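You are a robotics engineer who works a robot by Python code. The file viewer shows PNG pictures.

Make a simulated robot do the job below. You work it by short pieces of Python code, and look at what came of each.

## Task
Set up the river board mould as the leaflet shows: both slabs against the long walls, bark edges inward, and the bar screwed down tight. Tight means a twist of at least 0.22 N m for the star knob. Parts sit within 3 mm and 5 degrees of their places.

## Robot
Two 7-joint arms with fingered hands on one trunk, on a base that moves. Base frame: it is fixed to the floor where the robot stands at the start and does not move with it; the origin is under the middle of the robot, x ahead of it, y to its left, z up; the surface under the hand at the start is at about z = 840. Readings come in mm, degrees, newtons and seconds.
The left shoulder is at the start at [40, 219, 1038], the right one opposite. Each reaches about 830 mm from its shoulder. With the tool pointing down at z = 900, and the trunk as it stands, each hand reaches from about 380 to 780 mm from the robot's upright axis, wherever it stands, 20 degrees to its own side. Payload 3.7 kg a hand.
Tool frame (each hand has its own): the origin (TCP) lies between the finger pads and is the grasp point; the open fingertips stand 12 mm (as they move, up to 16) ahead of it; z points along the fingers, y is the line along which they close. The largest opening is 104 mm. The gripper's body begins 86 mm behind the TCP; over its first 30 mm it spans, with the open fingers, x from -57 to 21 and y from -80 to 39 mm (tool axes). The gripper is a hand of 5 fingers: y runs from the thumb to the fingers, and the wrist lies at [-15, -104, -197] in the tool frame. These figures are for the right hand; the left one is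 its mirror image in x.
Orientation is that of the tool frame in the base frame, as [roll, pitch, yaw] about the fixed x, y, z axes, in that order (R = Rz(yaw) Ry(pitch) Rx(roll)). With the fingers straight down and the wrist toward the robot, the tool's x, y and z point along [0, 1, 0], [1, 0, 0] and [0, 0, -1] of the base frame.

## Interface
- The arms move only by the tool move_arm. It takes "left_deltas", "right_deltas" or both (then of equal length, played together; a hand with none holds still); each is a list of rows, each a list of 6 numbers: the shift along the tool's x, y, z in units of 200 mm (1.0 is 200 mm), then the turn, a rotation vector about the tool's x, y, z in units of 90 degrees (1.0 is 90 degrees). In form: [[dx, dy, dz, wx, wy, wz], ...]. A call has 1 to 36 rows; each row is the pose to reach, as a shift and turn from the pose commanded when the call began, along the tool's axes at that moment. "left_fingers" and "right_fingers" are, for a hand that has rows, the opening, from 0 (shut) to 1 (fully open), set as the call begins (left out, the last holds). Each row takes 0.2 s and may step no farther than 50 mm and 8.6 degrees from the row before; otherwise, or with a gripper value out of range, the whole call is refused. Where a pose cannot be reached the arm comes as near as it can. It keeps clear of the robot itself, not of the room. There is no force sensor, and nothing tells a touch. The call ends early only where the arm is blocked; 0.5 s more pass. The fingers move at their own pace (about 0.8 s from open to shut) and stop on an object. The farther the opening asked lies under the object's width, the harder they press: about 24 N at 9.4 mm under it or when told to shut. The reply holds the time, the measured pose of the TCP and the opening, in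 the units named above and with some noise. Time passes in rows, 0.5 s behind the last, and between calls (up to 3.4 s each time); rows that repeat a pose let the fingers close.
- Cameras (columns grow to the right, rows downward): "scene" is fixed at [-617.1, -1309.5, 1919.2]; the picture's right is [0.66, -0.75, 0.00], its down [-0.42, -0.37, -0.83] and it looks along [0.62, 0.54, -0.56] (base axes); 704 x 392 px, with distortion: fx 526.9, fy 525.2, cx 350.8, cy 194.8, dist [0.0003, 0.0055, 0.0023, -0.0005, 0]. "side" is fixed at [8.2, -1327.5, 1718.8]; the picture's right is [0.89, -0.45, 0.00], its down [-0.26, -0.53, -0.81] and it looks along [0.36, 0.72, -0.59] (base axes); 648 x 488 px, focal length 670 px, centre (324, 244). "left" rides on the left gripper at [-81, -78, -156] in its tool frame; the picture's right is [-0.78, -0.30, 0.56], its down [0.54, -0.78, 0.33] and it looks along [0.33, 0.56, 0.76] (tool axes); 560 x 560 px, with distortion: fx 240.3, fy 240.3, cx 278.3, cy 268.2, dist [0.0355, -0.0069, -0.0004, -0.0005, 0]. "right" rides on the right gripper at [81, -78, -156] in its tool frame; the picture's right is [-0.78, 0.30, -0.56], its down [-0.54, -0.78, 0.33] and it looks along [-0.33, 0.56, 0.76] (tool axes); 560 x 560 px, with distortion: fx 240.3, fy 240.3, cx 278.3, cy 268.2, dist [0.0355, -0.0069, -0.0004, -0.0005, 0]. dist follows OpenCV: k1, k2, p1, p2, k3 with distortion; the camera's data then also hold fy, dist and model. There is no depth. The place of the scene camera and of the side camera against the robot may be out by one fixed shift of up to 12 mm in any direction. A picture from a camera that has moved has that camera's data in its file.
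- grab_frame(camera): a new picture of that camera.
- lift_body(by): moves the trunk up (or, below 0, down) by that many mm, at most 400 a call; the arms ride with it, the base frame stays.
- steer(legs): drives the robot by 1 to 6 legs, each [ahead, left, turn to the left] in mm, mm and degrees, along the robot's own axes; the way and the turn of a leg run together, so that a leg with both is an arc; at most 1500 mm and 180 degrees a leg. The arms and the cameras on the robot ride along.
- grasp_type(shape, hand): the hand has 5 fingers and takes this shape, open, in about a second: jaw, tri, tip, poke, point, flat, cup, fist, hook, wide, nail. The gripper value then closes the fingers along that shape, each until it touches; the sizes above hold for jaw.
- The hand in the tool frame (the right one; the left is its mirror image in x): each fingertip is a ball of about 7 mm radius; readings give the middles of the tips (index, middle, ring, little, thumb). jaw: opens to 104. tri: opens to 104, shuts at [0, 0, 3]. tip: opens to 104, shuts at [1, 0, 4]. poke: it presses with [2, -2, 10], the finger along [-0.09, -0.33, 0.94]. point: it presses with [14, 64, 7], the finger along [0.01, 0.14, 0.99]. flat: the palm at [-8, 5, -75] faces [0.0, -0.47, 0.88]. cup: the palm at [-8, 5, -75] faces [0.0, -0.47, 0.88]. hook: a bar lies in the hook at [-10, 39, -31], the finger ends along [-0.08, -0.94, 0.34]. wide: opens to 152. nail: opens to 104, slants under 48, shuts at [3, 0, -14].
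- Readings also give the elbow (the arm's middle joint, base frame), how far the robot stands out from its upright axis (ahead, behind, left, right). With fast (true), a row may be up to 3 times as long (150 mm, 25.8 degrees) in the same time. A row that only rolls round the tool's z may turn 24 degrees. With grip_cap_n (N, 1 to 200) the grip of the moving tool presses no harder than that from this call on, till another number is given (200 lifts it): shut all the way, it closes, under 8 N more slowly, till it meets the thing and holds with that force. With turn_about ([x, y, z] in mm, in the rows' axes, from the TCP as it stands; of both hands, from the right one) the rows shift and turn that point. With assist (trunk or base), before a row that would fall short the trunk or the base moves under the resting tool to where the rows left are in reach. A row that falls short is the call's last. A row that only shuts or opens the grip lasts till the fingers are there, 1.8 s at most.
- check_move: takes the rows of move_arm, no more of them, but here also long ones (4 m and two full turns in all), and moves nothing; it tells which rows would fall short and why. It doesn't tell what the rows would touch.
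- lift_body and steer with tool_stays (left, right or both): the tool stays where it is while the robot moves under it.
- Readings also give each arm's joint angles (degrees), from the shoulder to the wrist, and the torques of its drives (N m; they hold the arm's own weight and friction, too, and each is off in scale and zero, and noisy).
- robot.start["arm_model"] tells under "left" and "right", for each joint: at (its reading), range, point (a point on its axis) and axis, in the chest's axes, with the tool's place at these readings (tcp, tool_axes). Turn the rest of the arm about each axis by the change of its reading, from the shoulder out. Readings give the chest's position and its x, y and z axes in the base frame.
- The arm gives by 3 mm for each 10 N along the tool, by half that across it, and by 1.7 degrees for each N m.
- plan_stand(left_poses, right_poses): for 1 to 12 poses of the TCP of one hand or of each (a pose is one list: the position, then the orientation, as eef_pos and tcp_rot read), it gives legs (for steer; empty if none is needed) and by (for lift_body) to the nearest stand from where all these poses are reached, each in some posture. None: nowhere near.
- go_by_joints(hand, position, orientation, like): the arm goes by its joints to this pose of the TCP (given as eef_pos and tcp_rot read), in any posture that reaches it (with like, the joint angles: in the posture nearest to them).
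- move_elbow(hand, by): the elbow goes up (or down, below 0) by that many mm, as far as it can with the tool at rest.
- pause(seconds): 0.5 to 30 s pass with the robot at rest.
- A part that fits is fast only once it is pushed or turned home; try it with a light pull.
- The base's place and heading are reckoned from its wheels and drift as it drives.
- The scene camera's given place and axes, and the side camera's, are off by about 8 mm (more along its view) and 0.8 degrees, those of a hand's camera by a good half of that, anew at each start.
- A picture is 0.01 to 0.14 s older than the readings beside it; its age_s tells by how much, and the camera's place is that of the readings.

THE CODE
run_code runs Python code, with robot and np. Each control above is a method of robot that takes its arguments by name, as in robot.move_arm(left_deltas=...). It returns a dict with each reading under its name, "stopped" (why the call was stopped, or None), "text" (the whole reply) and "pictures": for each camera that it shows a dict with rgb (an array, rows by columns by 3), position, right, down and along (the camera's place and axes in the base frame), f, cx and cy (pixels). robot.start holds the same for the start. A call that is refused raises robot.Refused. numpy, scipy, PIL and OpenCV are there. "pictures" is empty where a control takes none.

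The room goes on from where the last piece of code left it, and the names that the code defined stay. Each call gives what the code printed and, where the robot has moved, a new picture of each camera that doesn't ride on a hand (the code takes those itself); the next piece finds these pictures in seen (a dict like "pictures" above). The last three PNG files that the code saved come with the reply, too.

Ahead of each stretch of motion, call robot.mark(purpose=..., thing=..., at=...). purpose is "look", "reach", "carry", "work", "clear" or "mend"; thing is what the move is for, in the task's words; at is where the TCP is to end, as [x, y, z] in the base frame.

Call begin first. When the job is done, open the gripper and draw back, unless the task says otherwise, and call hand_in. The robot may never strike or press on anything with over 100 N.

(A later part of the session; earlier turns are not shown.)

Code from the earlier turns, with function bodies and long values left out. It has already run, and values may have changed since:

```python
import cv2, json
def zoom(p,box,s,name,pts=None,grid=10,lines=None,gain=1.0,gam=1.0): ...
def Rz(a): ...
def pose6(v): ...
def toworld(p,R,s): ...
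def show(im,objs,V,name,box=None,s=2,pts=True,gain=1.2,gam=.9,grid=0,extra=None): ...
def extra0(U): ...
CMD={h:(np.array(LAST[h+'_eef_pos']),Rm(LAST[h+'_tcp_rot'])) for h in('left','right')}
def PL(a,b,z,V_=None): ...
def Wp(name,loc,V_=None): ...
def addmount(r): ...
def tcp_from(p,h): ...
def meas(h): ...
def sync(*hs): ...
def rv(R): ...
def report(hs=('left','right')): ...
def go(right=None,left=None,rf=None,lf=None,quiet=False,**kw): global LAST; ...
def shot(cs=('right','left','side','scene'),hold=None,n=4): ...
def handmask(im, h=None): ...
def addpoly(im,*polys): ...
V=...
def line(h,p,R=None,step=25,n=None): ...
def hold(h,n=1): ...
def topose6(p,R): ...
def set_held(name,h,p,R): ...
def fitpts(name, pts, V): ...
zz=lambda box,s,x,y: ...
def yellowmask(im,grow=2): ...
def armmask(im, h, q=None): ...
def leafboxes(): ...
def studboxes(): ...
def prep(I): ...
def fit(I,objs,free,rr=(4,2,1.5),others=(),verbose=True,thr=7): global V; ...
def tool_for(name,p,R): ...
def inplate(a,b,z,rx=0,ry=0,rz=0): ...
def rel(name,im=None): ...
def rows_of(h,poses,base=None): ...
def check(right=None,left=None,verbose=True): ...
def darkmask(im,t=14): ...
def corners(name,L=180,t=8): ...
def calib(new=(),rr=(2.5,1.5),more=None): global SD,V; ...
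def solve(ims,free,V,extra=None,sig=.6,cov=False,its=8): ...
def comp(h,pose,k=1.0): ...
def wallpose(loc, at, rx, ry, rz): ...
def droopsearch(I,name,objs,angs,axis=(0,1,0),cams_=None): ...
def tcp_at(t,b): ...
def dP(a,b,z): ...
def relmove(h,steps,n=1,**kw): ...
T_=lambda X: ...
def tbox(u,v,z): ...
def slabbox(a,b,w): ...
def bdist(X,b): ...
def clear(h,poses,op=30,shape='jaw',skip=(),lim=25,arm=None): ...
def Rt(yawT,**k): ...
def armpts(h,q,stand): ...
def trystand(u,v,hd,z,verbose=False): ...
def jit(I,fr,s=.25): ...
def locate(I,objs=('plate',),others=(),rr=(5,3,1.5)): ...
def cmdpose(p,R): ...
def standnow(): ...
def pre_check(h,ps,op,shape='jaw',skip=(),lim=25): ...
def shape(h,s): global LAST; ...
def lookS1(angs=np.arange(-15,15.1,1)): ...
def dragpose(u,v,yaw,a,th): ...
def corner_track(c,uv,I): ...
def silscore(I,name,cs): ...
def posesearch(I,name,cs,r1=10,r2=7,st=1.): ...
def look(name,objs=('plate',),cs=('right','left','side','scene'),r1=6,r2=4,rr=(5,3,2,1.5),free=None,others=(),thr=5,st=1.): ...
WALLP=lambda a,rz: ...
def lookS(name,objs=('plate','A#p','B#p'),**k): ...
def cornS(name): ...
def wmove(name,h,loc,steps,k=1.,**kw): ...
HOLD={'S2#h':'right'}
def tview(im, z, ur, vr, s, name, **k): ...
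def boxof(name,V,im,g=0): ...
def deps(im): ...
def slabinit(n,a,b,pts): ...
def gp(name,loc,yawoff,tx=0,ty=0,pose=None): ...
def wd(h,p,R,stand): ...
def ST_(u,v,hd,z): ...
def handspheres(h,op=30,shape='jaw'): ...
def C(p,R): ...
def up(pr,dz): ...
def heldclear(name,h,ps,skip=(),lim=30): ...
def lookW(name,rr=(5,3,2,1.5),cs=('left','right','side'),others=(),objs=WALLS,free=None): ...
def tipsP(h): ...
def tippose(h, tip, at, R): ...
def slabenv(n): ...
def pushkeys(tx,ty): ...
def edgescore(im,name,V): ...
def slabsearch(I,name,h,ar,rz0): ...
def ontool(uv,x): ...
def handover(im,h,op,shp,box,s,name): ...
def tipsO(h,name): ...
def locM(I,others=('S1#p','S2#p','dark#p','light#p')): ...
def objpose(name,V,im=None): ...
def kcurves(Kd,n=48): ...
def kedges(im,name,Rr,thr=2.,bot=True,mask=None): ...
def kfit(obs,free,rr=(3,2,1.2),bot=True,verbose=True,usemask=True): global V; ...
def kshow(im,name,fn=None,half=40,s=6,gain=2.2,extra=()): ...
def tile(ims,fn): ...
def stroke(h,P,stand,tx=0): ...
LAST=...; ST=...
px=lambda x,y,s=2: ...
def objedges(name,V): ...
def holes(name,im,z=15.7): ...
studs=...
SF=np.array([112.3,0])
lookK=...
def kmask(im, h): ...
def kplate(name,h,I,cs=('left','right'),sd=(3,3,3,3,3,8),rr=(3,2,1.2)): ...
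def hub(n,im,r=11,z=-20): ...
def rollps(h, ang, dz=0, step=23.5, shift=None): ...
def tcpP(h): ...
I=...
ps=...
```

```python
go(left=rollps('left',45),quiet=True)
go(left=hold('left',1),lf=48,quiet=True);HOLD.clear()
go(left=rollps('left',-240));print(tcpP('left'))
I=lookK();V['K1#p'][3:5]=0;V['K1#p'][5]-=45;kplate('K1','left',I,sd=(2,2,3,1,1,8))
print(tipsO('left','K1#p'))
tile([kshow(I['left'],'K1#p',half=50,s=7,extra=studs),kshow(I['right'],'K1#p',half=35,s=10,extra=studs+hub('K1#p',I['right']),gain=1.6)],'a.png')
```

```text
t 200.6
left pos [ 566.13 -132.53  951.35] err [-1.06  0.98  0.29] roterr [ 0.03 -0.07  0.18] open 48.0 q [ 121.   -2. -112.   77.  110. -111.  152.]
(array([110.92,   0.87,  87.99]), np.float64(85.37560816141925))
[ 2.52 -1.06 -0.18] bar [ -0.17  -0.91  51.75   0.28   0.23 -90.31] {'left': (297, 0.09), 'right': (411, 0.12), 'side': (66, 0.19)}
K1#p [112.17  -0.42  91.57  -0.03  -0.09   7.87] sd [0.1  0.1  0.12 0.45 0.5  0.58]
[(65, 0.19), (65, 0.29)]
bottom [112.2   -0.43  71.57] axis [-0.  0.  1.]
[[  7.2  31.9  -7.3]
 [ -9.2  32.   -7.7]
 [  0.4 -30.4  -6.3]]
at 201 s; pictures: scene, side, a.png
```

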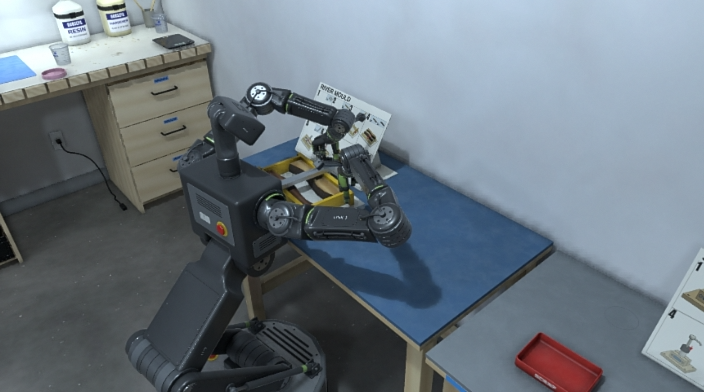

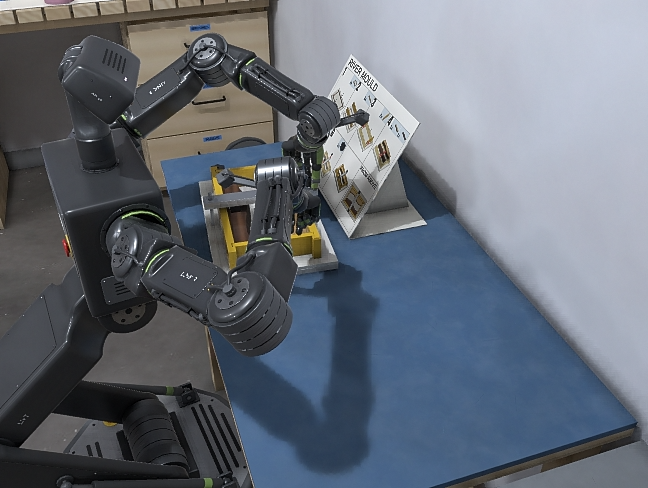

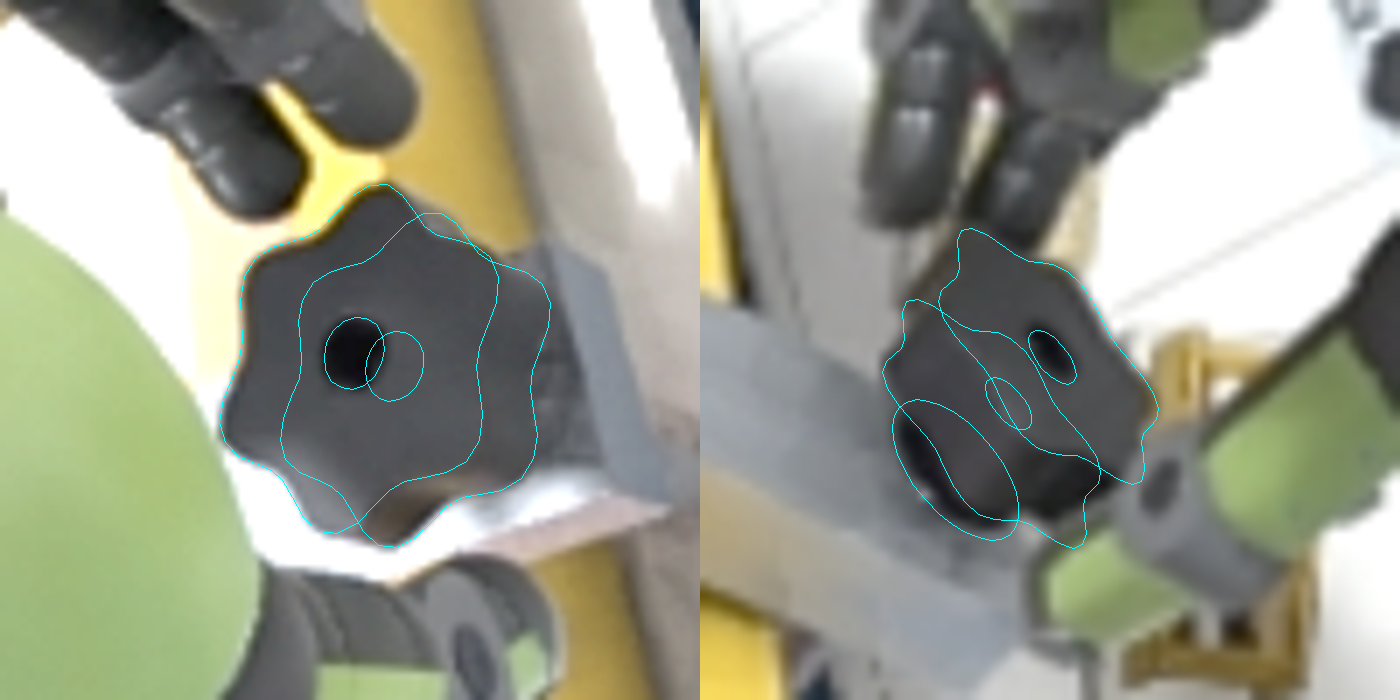

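```python
KLOG=[]
def kstate(name,h,I,turned=0,dz=0,cs=('left','right')):
    V[name+'#p'][3:5]=0;V[name+'#p'][5]=(V[name+'#p'][5]-turned)%60;V[name+'#p'][2]-=dz;V[name+'#p'][:2]=[np.sign(V[name+'#p'][0])*112.3,0]
    kplate(name,h,I,cs=cs,sd=(1,1,2,.5,.5,8));KLOG.append((name,LAST['time_s'],V[name+'#p'].copy(),V['bar#p'].copy()))
def kstroke(h,ang,dz=1.,cap=12):
    f='lf' if h=='left' else 'rf'
    go(**{h:hold(h,1),f:0},grip_cap_n=cap,quiet=True);print('closed',LAST[h+'_opening'],LAST['time_s'],LAST[h+'_fingertips'][:2],LAST[h+'_fingertips'][4],LAST[h+'_joint torques'])
    try: go(**{h:rollps(h,ang,dz)})
    except robot.Refused as e:
        print('refused',e);go(**{h:rollps(h,ang)})
    print(tcpP(h),LAST[h+'_fingertips'][:2],LAST[h+'_fingertips'][4],LAST[h+'_joint torques'])
def kback(h,ang,dz=0):
    f='lf' if h=='left' else 'rf'
    go(**{h:hold(h,1),f:47},quiet=True);go(**{h:rollps(h,-ang,dz)},quiet=True);print('back',LAST['time_s'],tcpP(h))
kstroke('left',240,1.2);kback('left',240)
I=lookK();kstate('K1','left',I,dz=.8);print(tipsO('left','K1#p'))
```

```text
closed 29.8 202.1 [[-9.1, 21.9, 4.0], [8.1, 21.9, 3.4]] [0.0, -22.8, 3.0] [16.58, 3.13, 4.98, -4.06, -0.46, -0.88, 0.1]
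t 205.1
left pos [ 566.16 -134.15  949.91] err [-1.04 -0.64  0.05] roterr [-0.45 -0.23 -0.24] open 28.8 q [  98.   11.  -82.   58.  129. -110.  -97.]
(array([112.42,  -0.74,  86.55]), np.float64(-155.14150509963554)) [[-9.1, 21.9, 4.0], [8.1, 21.9, 3.4]] [1.2, -21.7, 2.4] [18.25, 1.65, 4.83, -1.3, 0.1, -0.35, 0.06]
back 209.4 (array([111.91,   1.87,  86.79]), np.float64(85.21319324578376))
[ 2.26 -1.34 -0.2 ] bar [ -0.21  -0.98  51.85   0.34   0.3  -90.36] {'left': (298, 0.09), 'right': (424, 0.12), 'side': (67, 0.21)}
K1#p [112.06  -0.71  90.9    0.08   0.     7.04] sd [0.1  0.1  0.12 0.34 0.37 0.55]
[(67, 0.18), (61, 0.22)]
bottom [112.06  -0.68  70.9 ] axis [ 0. -0.  1.]
[[  7.8  33.7  -8. ]
 [-10.3  32.4  -7.8]
 [  0.4 -29.   -7.4]]
at 209 s; pictures: scene, side
```

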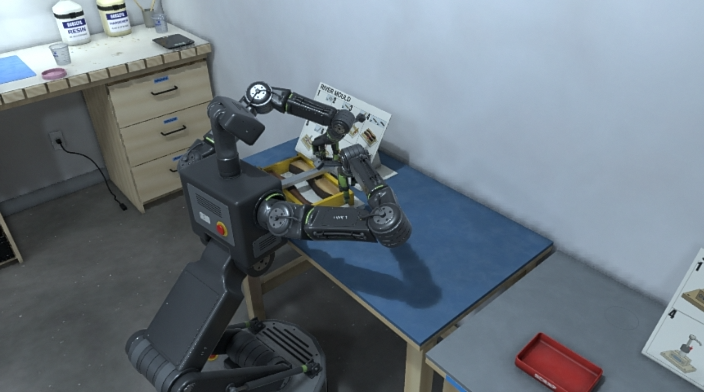

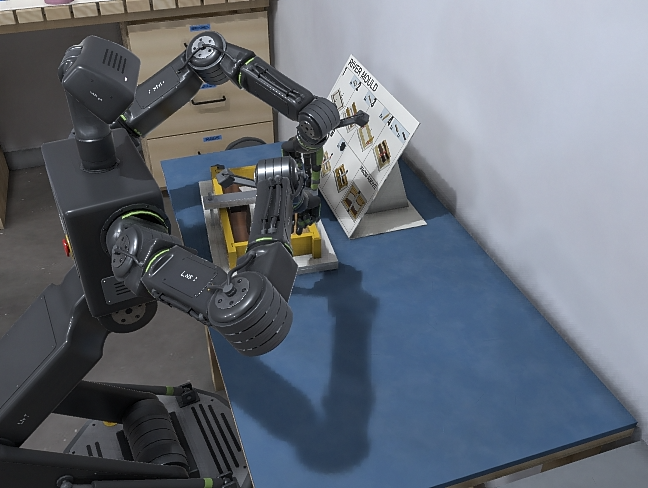

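```python
for i in range(3):
    kstroke('left',240,.7);kback('left',240)
    I=lookK();kstate('K1','left',I,dz=.8);print(tipsO('left','K1#p'))
tile([kshow(I['left'],'K1#p',half=50,s=7),kshow(I['right'],'K1#p',half=35,s=10,extra=hub('K1#p',I['right']),gain=1.6)],'a.png')
```

```text
closed 29.8 210.9 [[-8.7, 20.8, 4.0], [9.2, 22.6, 3.3]] [0.9, -23.2, 2.2] [16.58, 3.62, 4.99, -4.08, -0.24, -0.83, 0.1]
t 213.8
left pos [ 565.98 -135.69  948.37] err [-1.22 -2.18 -0.79] roterr [-0.73 -0.15  0.25] open 28.6 q [  98.   11.  -82.   58.  130. -109.  -97.]
(array([112.4 ,  -2.89,  85.01]), np.float64(-154.68043020974852)) [[-8.9, 22.1, 4.1], [9.2, 22.6, 3.3]] [0.2, -22.3, 3.1] [19.68, 1.45, 6.18, -1.98, 0.05, -0.28, 0.0]
back 218.4 (array([111.35,   0.67,  86.48]), np.float64(85.28963724173859))
[ 2.41 -0.87 -0.24] bar [ -0.28  -0.92  51.44   0.33   0.2  -90.31] {'left': (298, 0.09), 'right': (417, 0.13), 'side': (65, 0.23)}
K1#p [111.83  -0.4   89.58   0.1    0.03   8.5 ] sd [0.1  0.1  0.11 0.35 0.37 0.55]
[(64, 0.18), (69, 0.25)]
bottom [111.82  -0.37  69.58] axis [ 0. -0.  1.]
[[  9.3  32.1  -7.9]
 [ -8.3  31.4  -7.9]
 [ -0.3 -30.6  -5.8]]
closed 28.2 219.9 [[-8.3, 20.9, 4.3], [9.1, 19.8, 3.5]] [-1.0, -23.8, 3.2] [16.72, 2.7, 5.22, -4.08, -0.01, -0.41, 0.06]
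t 222.8
left pos [ 564.3  -135.31  948.55] err [-2.9  -1.81  0.09] roterr [-0.67  0.3  -0.25] open 28.2 q [  97.   11.  -81.   58.  129. -110.  -97.]
(array([110.71,  -2.73,  85.19]), np.float64(-155.21174123983184)) [[-8.3, 20.9, 4.3], [8.1, 20.9, 3.7]] [-1.0, -23.8, 3.2] [19.43, 0.88, 6.07, -2.05, 0.34, 0.11, -0.06]
back 227.1 (array([112.02,   0.25,  84.96]), np.float64(85.08626929669711))
[ 3.12 -0.36 -0.21] bar [ -0.32  -0.45  51.12   0.41   0.4  -90.54] {'left': (294, 0.09), 'right': (415, 0.11), 'side': (64, 0.22)}
K1#p [111.83  -0.59  88.71   0.18   0.02   8.09] sd [0.09 0.1  0.11 0.34 0.37 0.57]
[(62, 0.14), (64, 0.18)]
bottom [111.82  -0.53  68.71] axis [ 0. -0.  1.]
[[  9.6  32.2  -7.8]
 [ -7.3  32.3  -7.8]
 [  1.6 -28.3  -6.9]]
closed 30.4 228.6 [[-9.5, 22.1, 3.8], [9.3, 20.4, 3.2]] [-0.1, -22.5, 2.9] [16.06, 2.29, 5.11, -4.45, -0.28, -0.53, 0.2]
t 231.5
left pos [ 564.62 -133.82  948.2 ] err [-2.57 -0.32  0.44] roterr [-0.29  0.26 -0.03] open 28.2 q [  98.   11.  -83.   58.  130. -110.  -97.]
(array([111.28,  -0.26,  84.84]), np.float64(-154.95904973720894)) [[-9.5, 22.1, 3.8], [8.5, 20.7, 5.2]] [-0.1, -22.5, 2.9] [19.33, 1.43, 6.03, -2.25, 0.16, -0.5, 0.04]
back 235.8 (array([113.24,   2.92,  83.19]), np.float64(85.00051386321712))
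[ 2.29 -0.51 -0.23] bar [ -0.21  -0.66  51.57   0.29   0.26 -90.3 ] {'left': (296, 0.1), 'right': (413, 0.12), 'side': (65, 0.23)}
K1#p [112.19  -0.27  88.07   0.24  -0.12   8.85] sd [0.09 0.1  0.12 0.35 0.37 0.57]
[(66, 0.14), (64, 0.34)]
bottom [112.22  -0.18  68.07] axis [-0. -0.  1.]
[[ 10.6  32.6  -9. ]
 [ -7.8  33.6  -9.2]
 [ -0.5 -28.9  -7.7]]
at 236 s; pictures: scene, side, a.png
```

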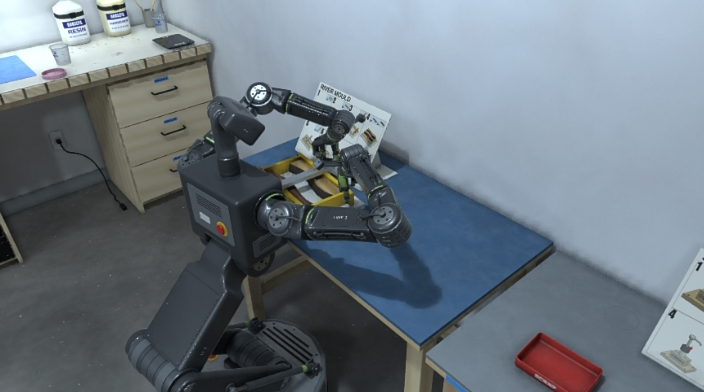

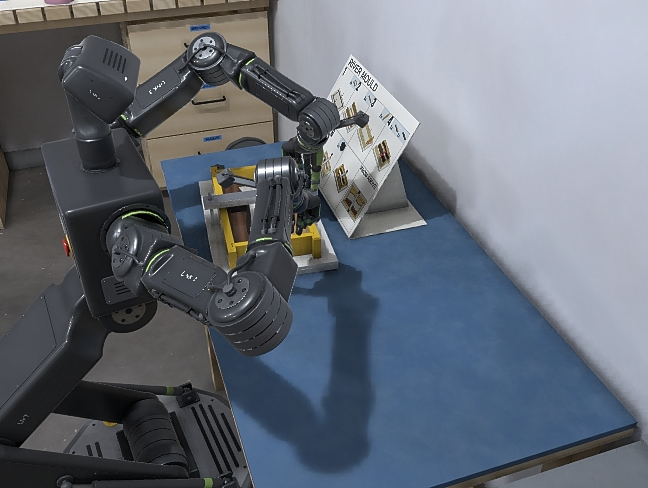

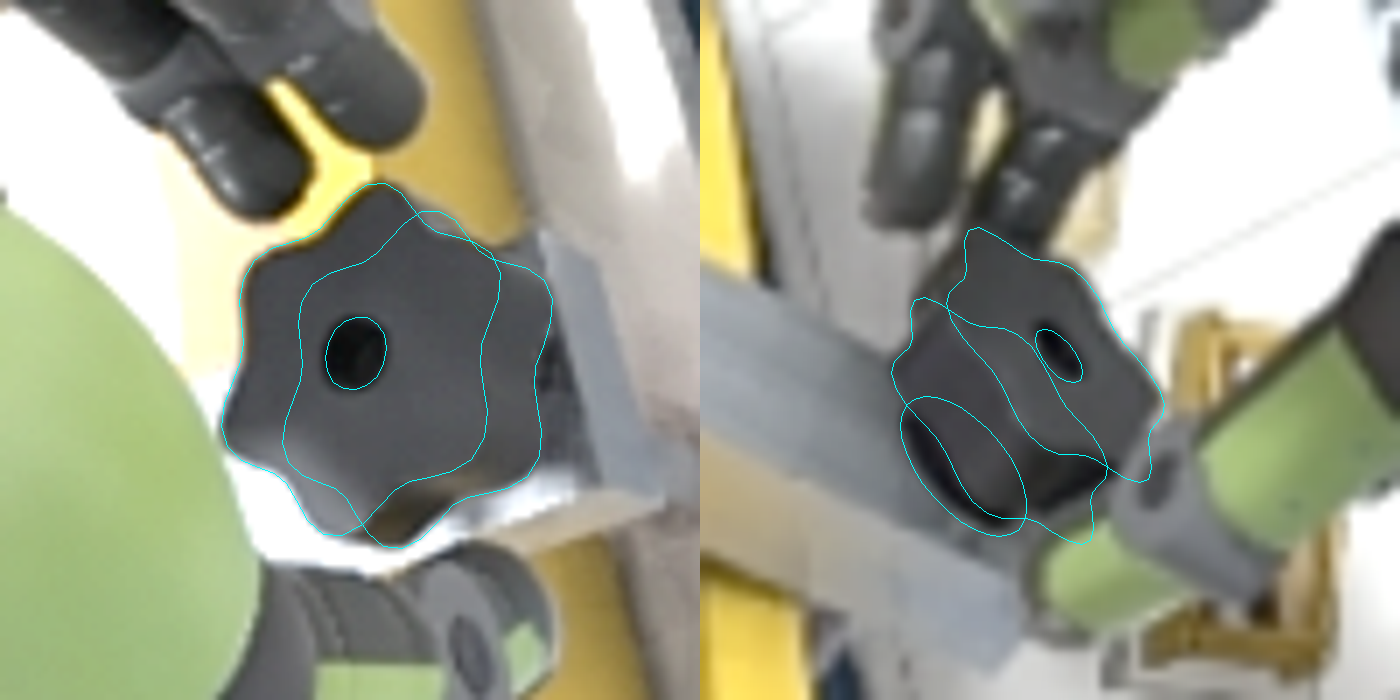

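```python
Iref=I
def barend(I,c='right'):
    # pitch of the bar from one camera, whose pose is fitted on the mould
    J_={c:I[c]};keep=V['bar#p'].copy();V['bar#p']=np.array([-.2,-.8,51.6,.3,.25,-90.3])
    fit(J_,['bar#p'],{'bar#p':(None,[.01,.01,1,1,.01,.01])},rr=(3,2,1.5),others=['S1#p','S2#p','A#p','B#p'],thr=4,verbose=False)
    p,R=pose6(V['bar#p']);print(c,'bar z near/far',(p+R@[0,-112,0])[2].round(2),(p+R@[0,112,0])[2].round(2));V['bar#p']=keep
barend(I);barend(I,'left')
kstroke('left',120,.2)
I=lookK();kstate('K1','left',I,dz=.4);barend(I);barend(I,'left')
tile([kshow(I['left'],'K1#p',half=50,s=7),kshow(I['right'],'K1#p',half=35,s=10,extra=hub('K1#p',I['right']),gain=1.6)],'a.png');show(I['right'],['bar#p'],V,'b.png',(0,60,400,400),3,pts=False)
```

```text
right bar z near/far 51.13 52.26
left bar z near/far 50.83 52.07
closed 28.5 237.3 [[-8.7, 19.7, 4.7], [9.4, 20.9, 4.3]] [-0.3, -24.6, 3.1] [15.96, 2.3, 5.44, -4.31, -0.15, -0.63, 0.05]
t 239.1
left pos [ 567.82 -136.09  946.53] err [ 0.63 -2.59 -1.04] roterr [ 0.29 -0.37 -0.31] open 27.6 q [ 119.   33. -104.  112.   86.  -56.   48.]
(array([114.14,  -2.28,  83.16]), np.float64(-35.26347997887669)) [[-9.2, 20.0, 4.3], [9.4, 20.9, 4.3]] [-0.3, -24.6, 3.1] [15.26, 0.4, 7.57, -2.98, -0.07, 0.26, 0.03]
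[ 2.07 -0.59 -0.2 ] bar [ -0.22  -0.91  51.72   0.06  -0.4  -89.98] {'left': (502, 0.11), 'right': (413, 0.12), 'side': (65, 0.19)}
K1#p [111.97  -0.25  88.09  -0.05  -0.59   9.57] sd [0.14 0.12 0.16 0.36 0.36 0.63]
[(54, 0.18), (66, 0.24)]
bottom [112.17  -0.24  68.09] axis [-0.01 -0.    1.  ]
right bar z near/far 51.16 52.46
left bar z near/far 48.05 55.19
at 239 s; pictures: scene, side, a.png, b.png
```

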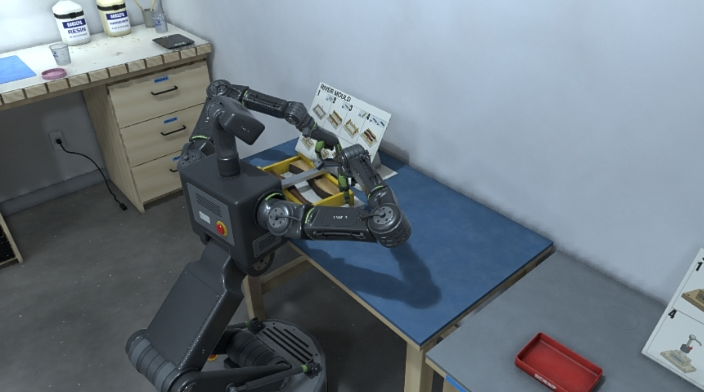

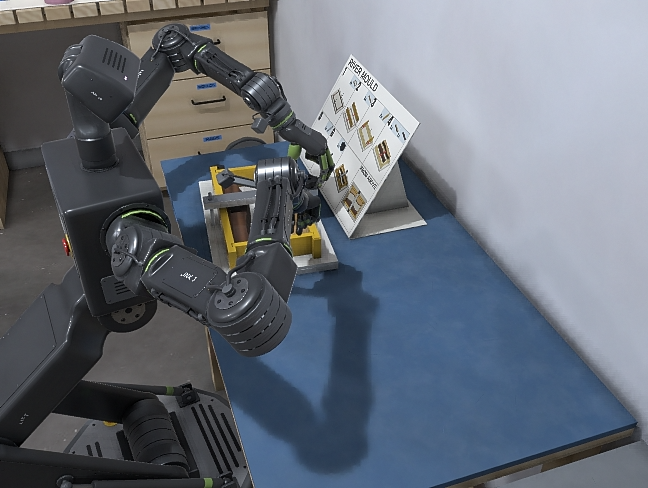

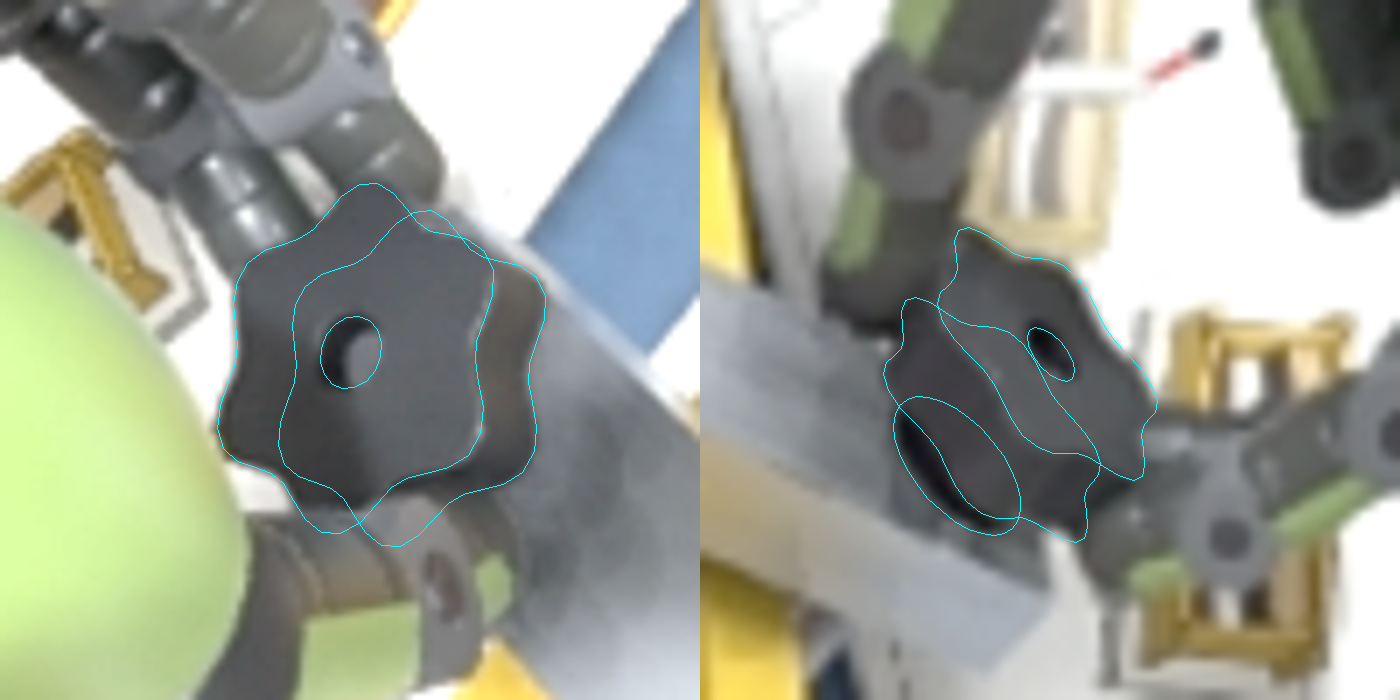

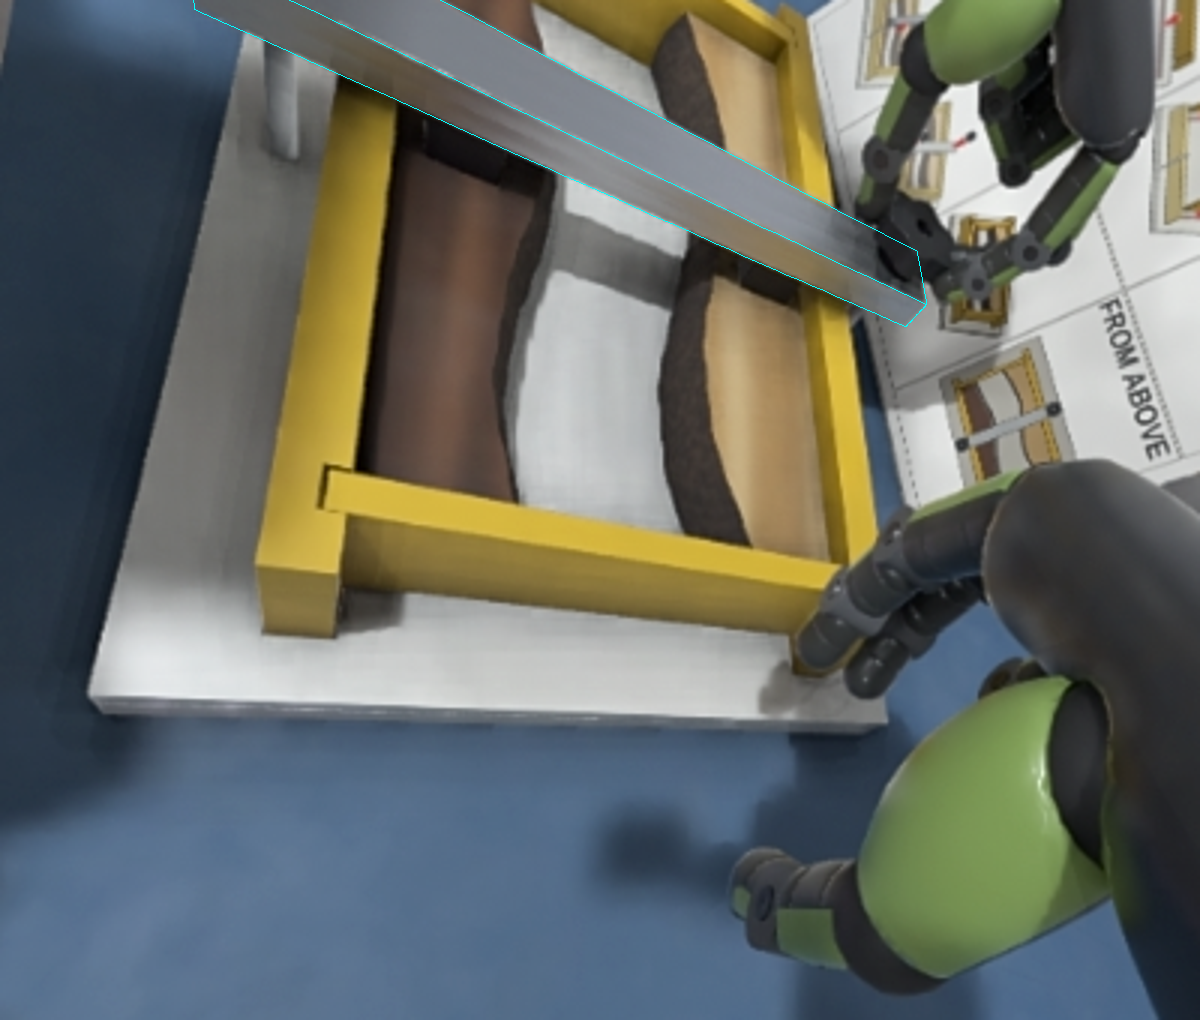

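```python
def pshift(a,b,box):
    g=lambda im:cv2.GaussianBlur(np.sqrt(im['rgb'][box[1]:box[3],box[0]:box[2]].mean(2)).astype(np.float32),(0,0),.8)
    M=np.eye(2,3,dtype=np.float32)
    try: cc,M=cv2.findTransformECC(g(a),g(b),M,cv2.MOTION_TRANSLATION,(3,100,1e-6),None,1)
    except Exception as e: return None
    return M[:,2].round(2)
BX={'barnear':(55,25,125,85),'wallA':(70,205,130,280),'barfar':(285,148,315,175),'knob':(292,122,322,150)}
def cmpR(I): print({k:pshift(Iref['right'],I['right'],b) for k,b in BX.items()})
cmpR(I)
go(left=rollps('left',60,.1));print(LAST['left_fingertips'],LAST['left_joint torques'])
I=lookK();kstate('K1','left',I,dz=.2);barend(I);cmpR(I)
```

```text
{'barnear': array([-0.73, -0.25], dtype=float32), 'wallA': array([-0.71, -0.21], dtype=float32), 'barfar': array([-0.67, -0.01], dtype=float32), 'knob': array([-0.56,  0.9 ], dtype=float32)}
t 240.2
left pos [ 566.41 -136.12  946.55] err [-0.78 -2.62 -0.91] roterr [-0.3  -0.09 -0.21] open 27.4 q [ 99.  32. -84.  89. 120. -70. -38.]
[[-9.2, 20.0, 4.3], [9.3, 21.1, 3.2], [24.5, -4.2, -65.7], [36.6, -4.6, -70.0], [-0.3, -24.6, 3.1]] [17.49, 1.41, 7.91, -2.79, 0.11, 0.28, -0.07]
[ 1.9  -0.8  -0.19] bar [ -0.36  -0.24  51.37   0.12   0.98 -90.06] {'left': (505, 0.09), 'right': (404, 0.13), 'side': (71, 0.23)}
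K1#p [112.27   0.47  87.23  -0.15  -0.4    9.45] sd [0.11 0.11 0.13 0.39 0.35 0.7 ]
[(54, 0.2), (52, 0.21)]
bottom [112.41   0.44  67.23] axis [-0.01  0.    1.  ]
right bar z near/far 51.13 52.29
{'barnear': array([-0.59, -0.45], dtype=float32), 'wallA': array([-0.59, -0.47], dtype=float32), 'barfar': array([-7.55, -5.93], dtype=float32), 'knob': array([-1.07, -0.97], dtype=float32)}
at 240 s; pictures: scene, side
```

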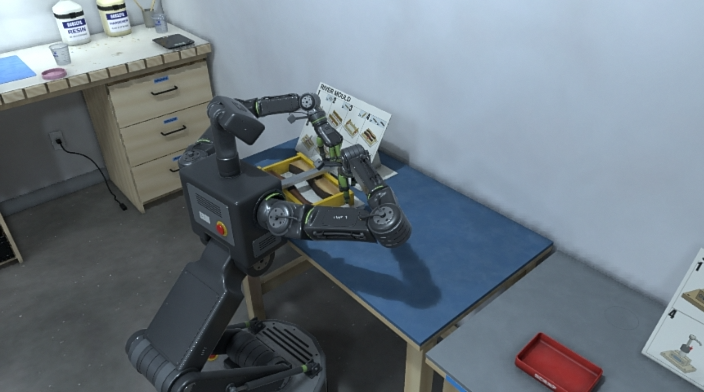

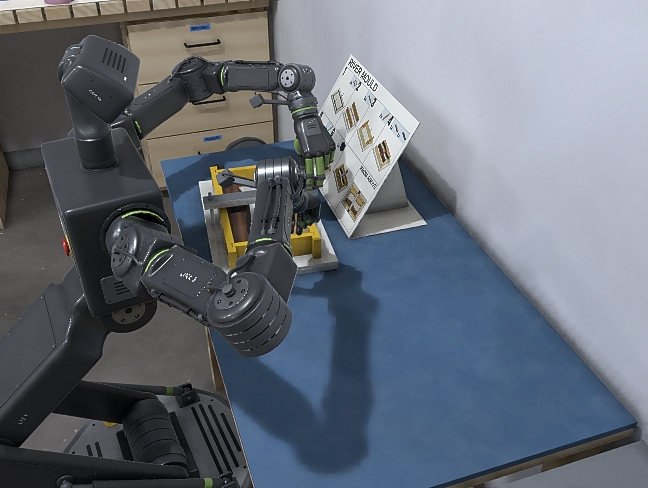

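```python
go(left=rollps('left',60,.1));print(LAST['left_fingertips'],LAST['left_joint torques'])
I=lookK();kstate('K1','left',I,dz=.2);barend(I);cmpR(I)
tile([kshow(I['left'],'K1#p',half=50,s=7),kshow(I['right'],'K1#p',half=35,s=10,extra=hub('K1#p',I['right']),gain=1.6)],'a.png')
```

```text
t 241.3
left pos [ 565.26 -134.38  947.54] err [-1.93 -0.87  0.18] roterr [-0.37 -0.23 -0.13] open 27.3 q [  96.   11.  -80.   58.  128. -110.  -96.]
[[-9.2, 20.0, 4.3], [10.1, 21.5, 4.4], [24.5, -4.2, -65.7], [36.6, -4.6, -70.0], [0.3, -23.3, 2.6]] [19.68, 1.32, 6.78, -2.06, 0.11, -0.28, 0.04]
[ 1.57 -0.5  -0.25] bar [ -0.13  -1.14  51.8    0.06   0.45 -90.01] {'left': (438, 0.1), 'right': (410, 0.13), 'side': (69, 0.22)}
K1#p [111.81  -0.07  87.6   -0.14   0.34   9.71] sd [0.13 0.16 0.22 0.39 0.46 0.73]
[(51, 0.24), (15, 0.29)]
bottom [111.7   -0.14  67.6 ] axis [0.01 0.   1.  ]
right bar z near/far 50.96 52.08
{'barnear': array([-0.02, -0.22], dtype=float32), 'wallA': array([-0.1 , -0.57], dtype=float32), 'barfar': array([-0.5 ,  0.74], dtype=float32), 'knob': array([-13.21, -19.09], dtype=float32)}
at 241 s; pictures: scene, side, a.png
```

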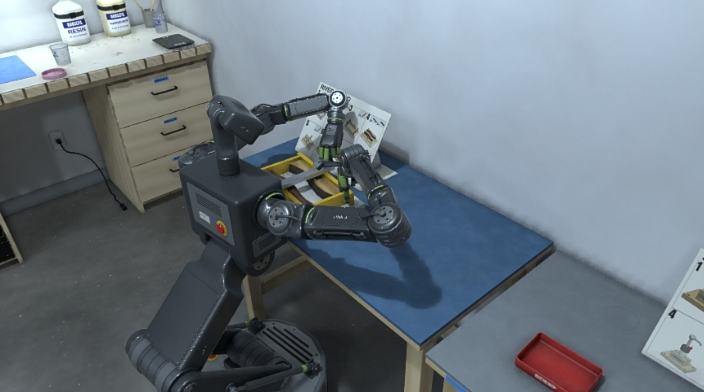

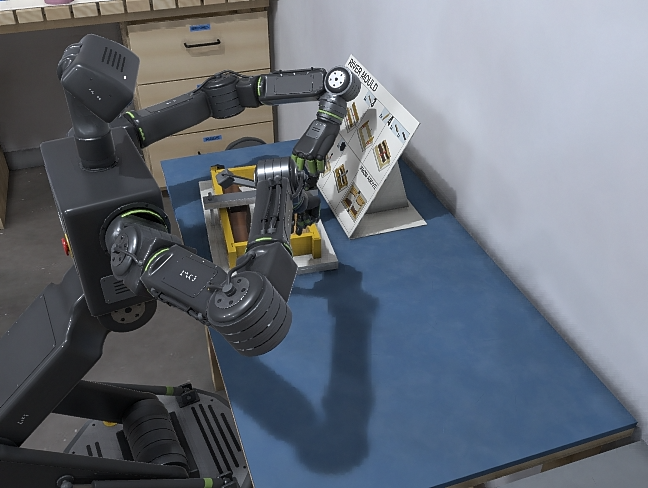

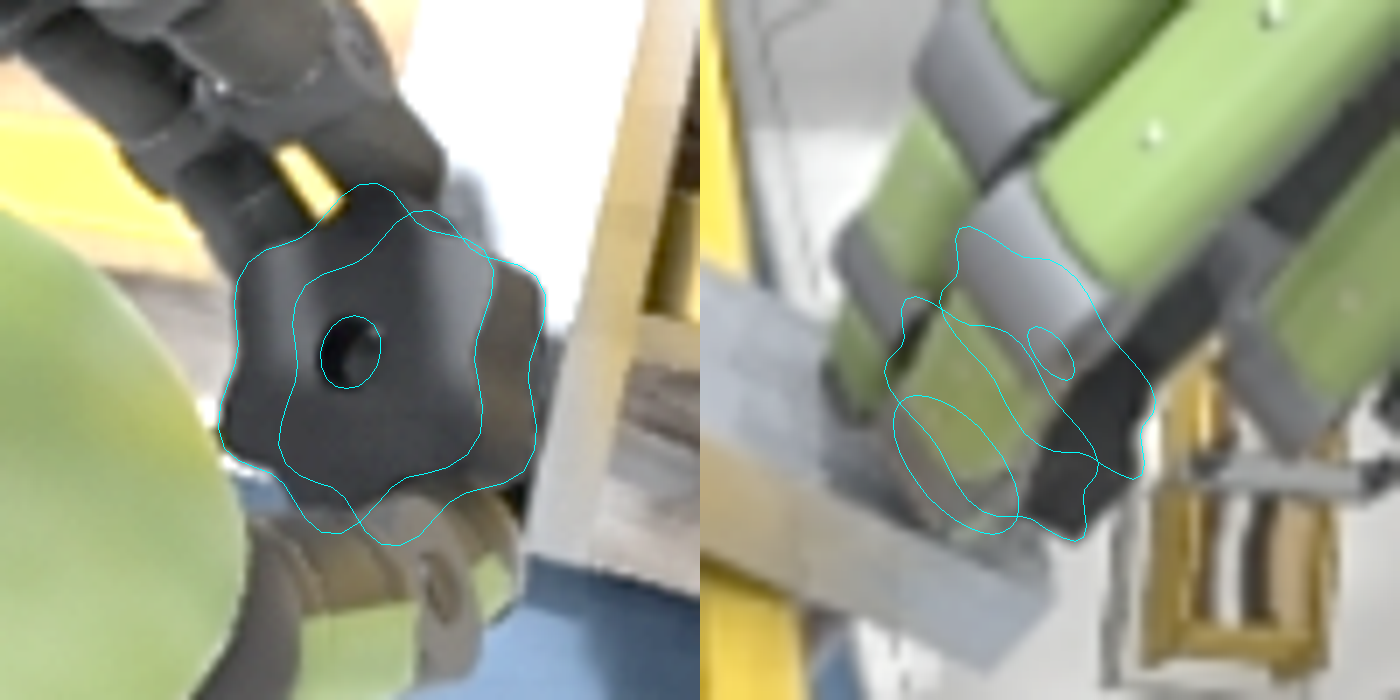

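```python
kback('left',240,dz=-.8)
I=lookK();kstate('K1','left',I,dz=0);barend(I);cmpR(I);Iref2=I
tile([kshow(I['left'],'K1#p',half=50,s=7),kshow(I['right'],'K1#p',half=25,s=14,gain=1.6)],'a.png');zoom(I['right'],(275,110,335,175),14,'b.png',gain=2,gam=.7,grid=0)
kstroke('left',60,.1)
I=lookK();kstate('K1','left',I,dz=.2);barend(I);cmpR(I)
```

```text
back 245.7 (array([112.09,  -0.51,  84.14]), np.float64(85.13354242243493))
[ 2.23 -0.12 -0.27] bar [ -0.17  -1.26  51.67   0.28   0.22 -90.31] {'left': (299, 0.1), 'right': (417, 0.12), 'side': (64, 0.22)}
K1#p [111.91  -0.57  87.    -0.06   0.07   8.66] sd [0.09 0.1  0.12 0.35 0.37 0.54]
[(69, 0.21), (67, 0.31)]
bottom [111.88  -0.59  67.  ] axis [0. 0. 1.]
right bar z near/far 50.83 51.85
{'barnear': array([-0.13,  0.25], dtype=float32), 'wallA': array([-0.12,  0.04], dtype=float32), 'barfar': array([0.05, 0.7 ], dtype=float32), 'knob': array([-0.59,  0.73], dtype=float32)}
closed 30.6 247.2 [[-9.3, 22.5, 4.3], [7.9, 21.2, 3.0]] [0.0, -23.4, 3.4] [16.85, 2.7, 5.6, -4.57, -0.29, -0.65, 0.13]
t 248.6
left pos [ 567.21 -131.5   946.9 ] err [ 0.02  2.   -1.16] roterr [ 0.26 -0.18 -0.11] open 30.3 q [ 126.   14. -110.  106.   87.  -86.  112.]
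(array([112.36,   2.  ,  83.54]), np.float64(24.898022670574186)) [[-9.3, 22.5, 4.3], [8.1, 21.5, 3.9]] [-2.0, -22.9, 1.8] [15.99, 2.37, 6.32, -4.06, -0.52, -0.68, 0.09]
[ 2.9  -0.71 -0.29] bar [ -0.06  -0.23  51.27  -0.2    0.53 -89.83] {'left': (399, 0.09), 'right': (415, 0.12), 'side': (71, 0.19)}
K1#p [112.35   0.54  86.88   0.09  -0.    10.89] sd [0.14 0.23 0.28 0.35 0.45 0.66]
[(51, 0.19), (31, 0.21)]
bottom [112.35   0.57  66.88] axis [ 0. -0.  1.]
right bar z near/far 51.35 51.93
{'barnear': array([-0.64, -0.53], dtype=float32), 'wallA': array([-0.78, -0.57], dtype=float32), 'barfar': array([-0.67,  0.14], dtype=float32), 'knob': None}
at 249 s; pictures: scene, side, a.png, b.png
```

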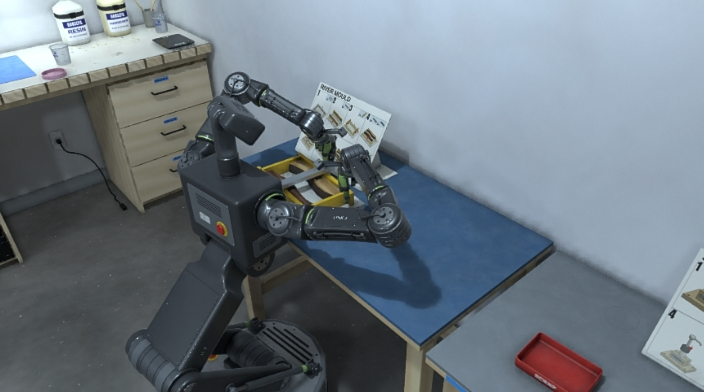

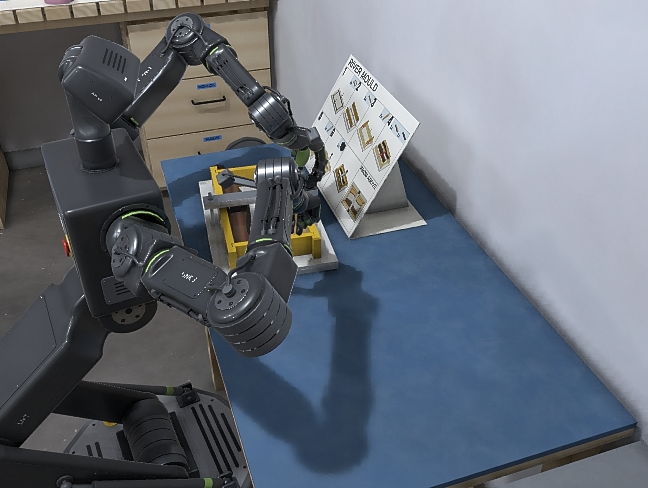

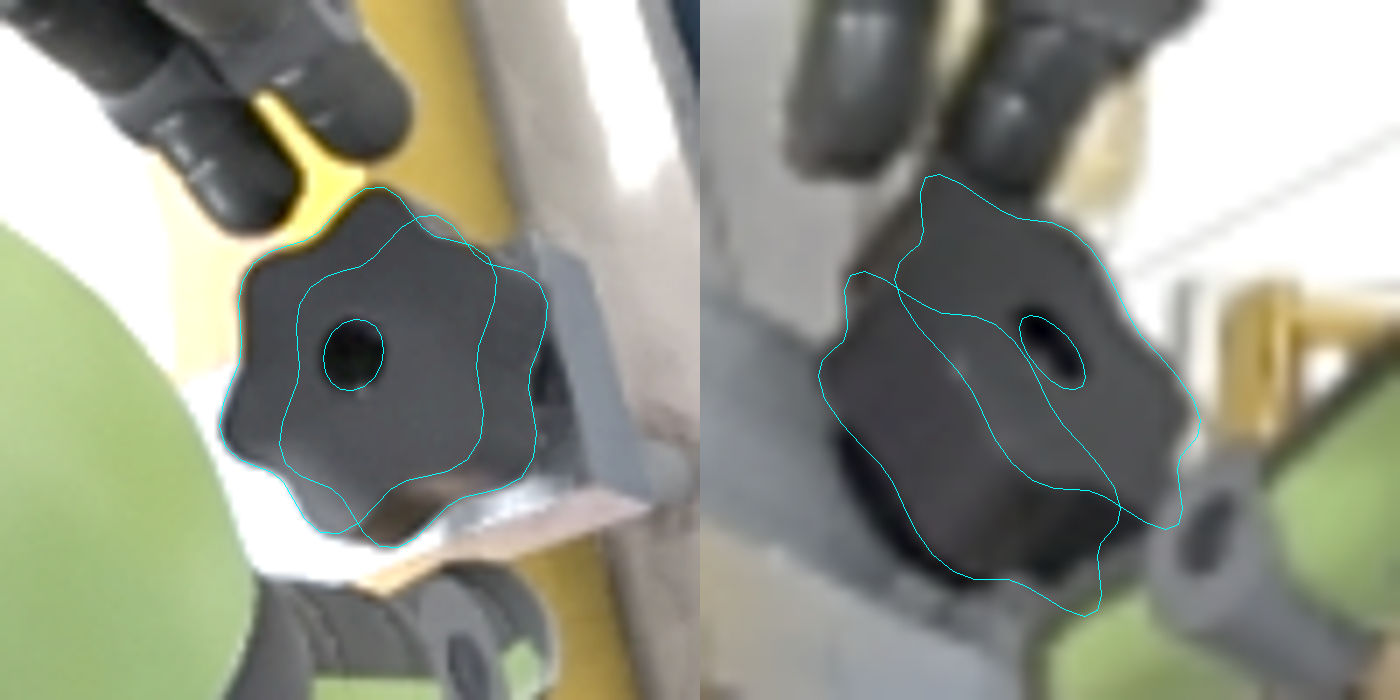

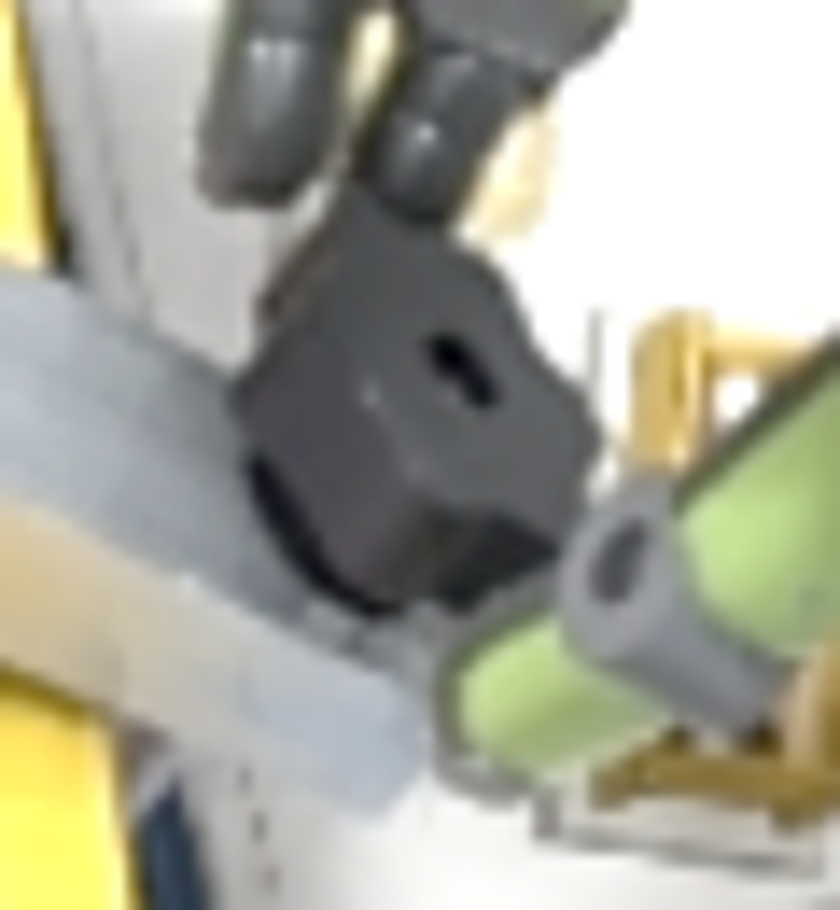

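```python
go(left=rollps('left',30,0));print(LAST['left_fingertips'],LAST['left_joint torques'])
I=lookK();kstate('K1','left',I,turned=28,dz=.1);barend(I);cmpR(I)
tile([kshow(I['left'],'K1#p',half=50,s=7),kshow(I['right'],'K1#p',half=35,s=10,extra=hub('K1#p',I['right']),gain=1.6)],'a.png')
```

```text
t 249.6
left pos [ 567.26 -133.48  946.7 ] err [ 0.07  0.03 -1.36] roterr [ 0.06 -0.02 -0.22] open 30.0 q [ 124.   25. -108.  113.   80.  -71.   86.]
[[-9.3, 22.5, 4.3], [8.6, 20.8, 4.2], [25.6, -4.9, -64.9], [37.0, -4.7, -71.1], [-1.1, -23.0, 3.2]] [14.27, 1.26, 6.81, -3.13, -0.23, -0.2, -0.03]
[ 2.83 -0.7  -0.24] bar [ -0.06  -0.45  51.75  -0.17   0.11 -89.99] {'left': (376, 0.09), 'right': (420, 0.14), 'side': (68, 0.17)}
K1#p [112.68   0.31  86.92  -0.16   0.01  40.81] sd [0.17 0.18 0.23 0.43 0.37 0.73]
[(47, 0.22), (51, 0.27)]
bottom [112.71   0.26  66.92] axis [-0.  0.  1.]
right bar z near/far 51.9 52.2
{'barnear': array([-0.59, -0.87], dtype=float32), 'wallA': array([-0.65, -0.26], dtype=float32), 'barfar': array([-0.82, -0.42], dtype=float32), 'knob': array([-4.32, -3.42], dtype=float32)}
at 250 s; pictures: scene, side, a.png
```

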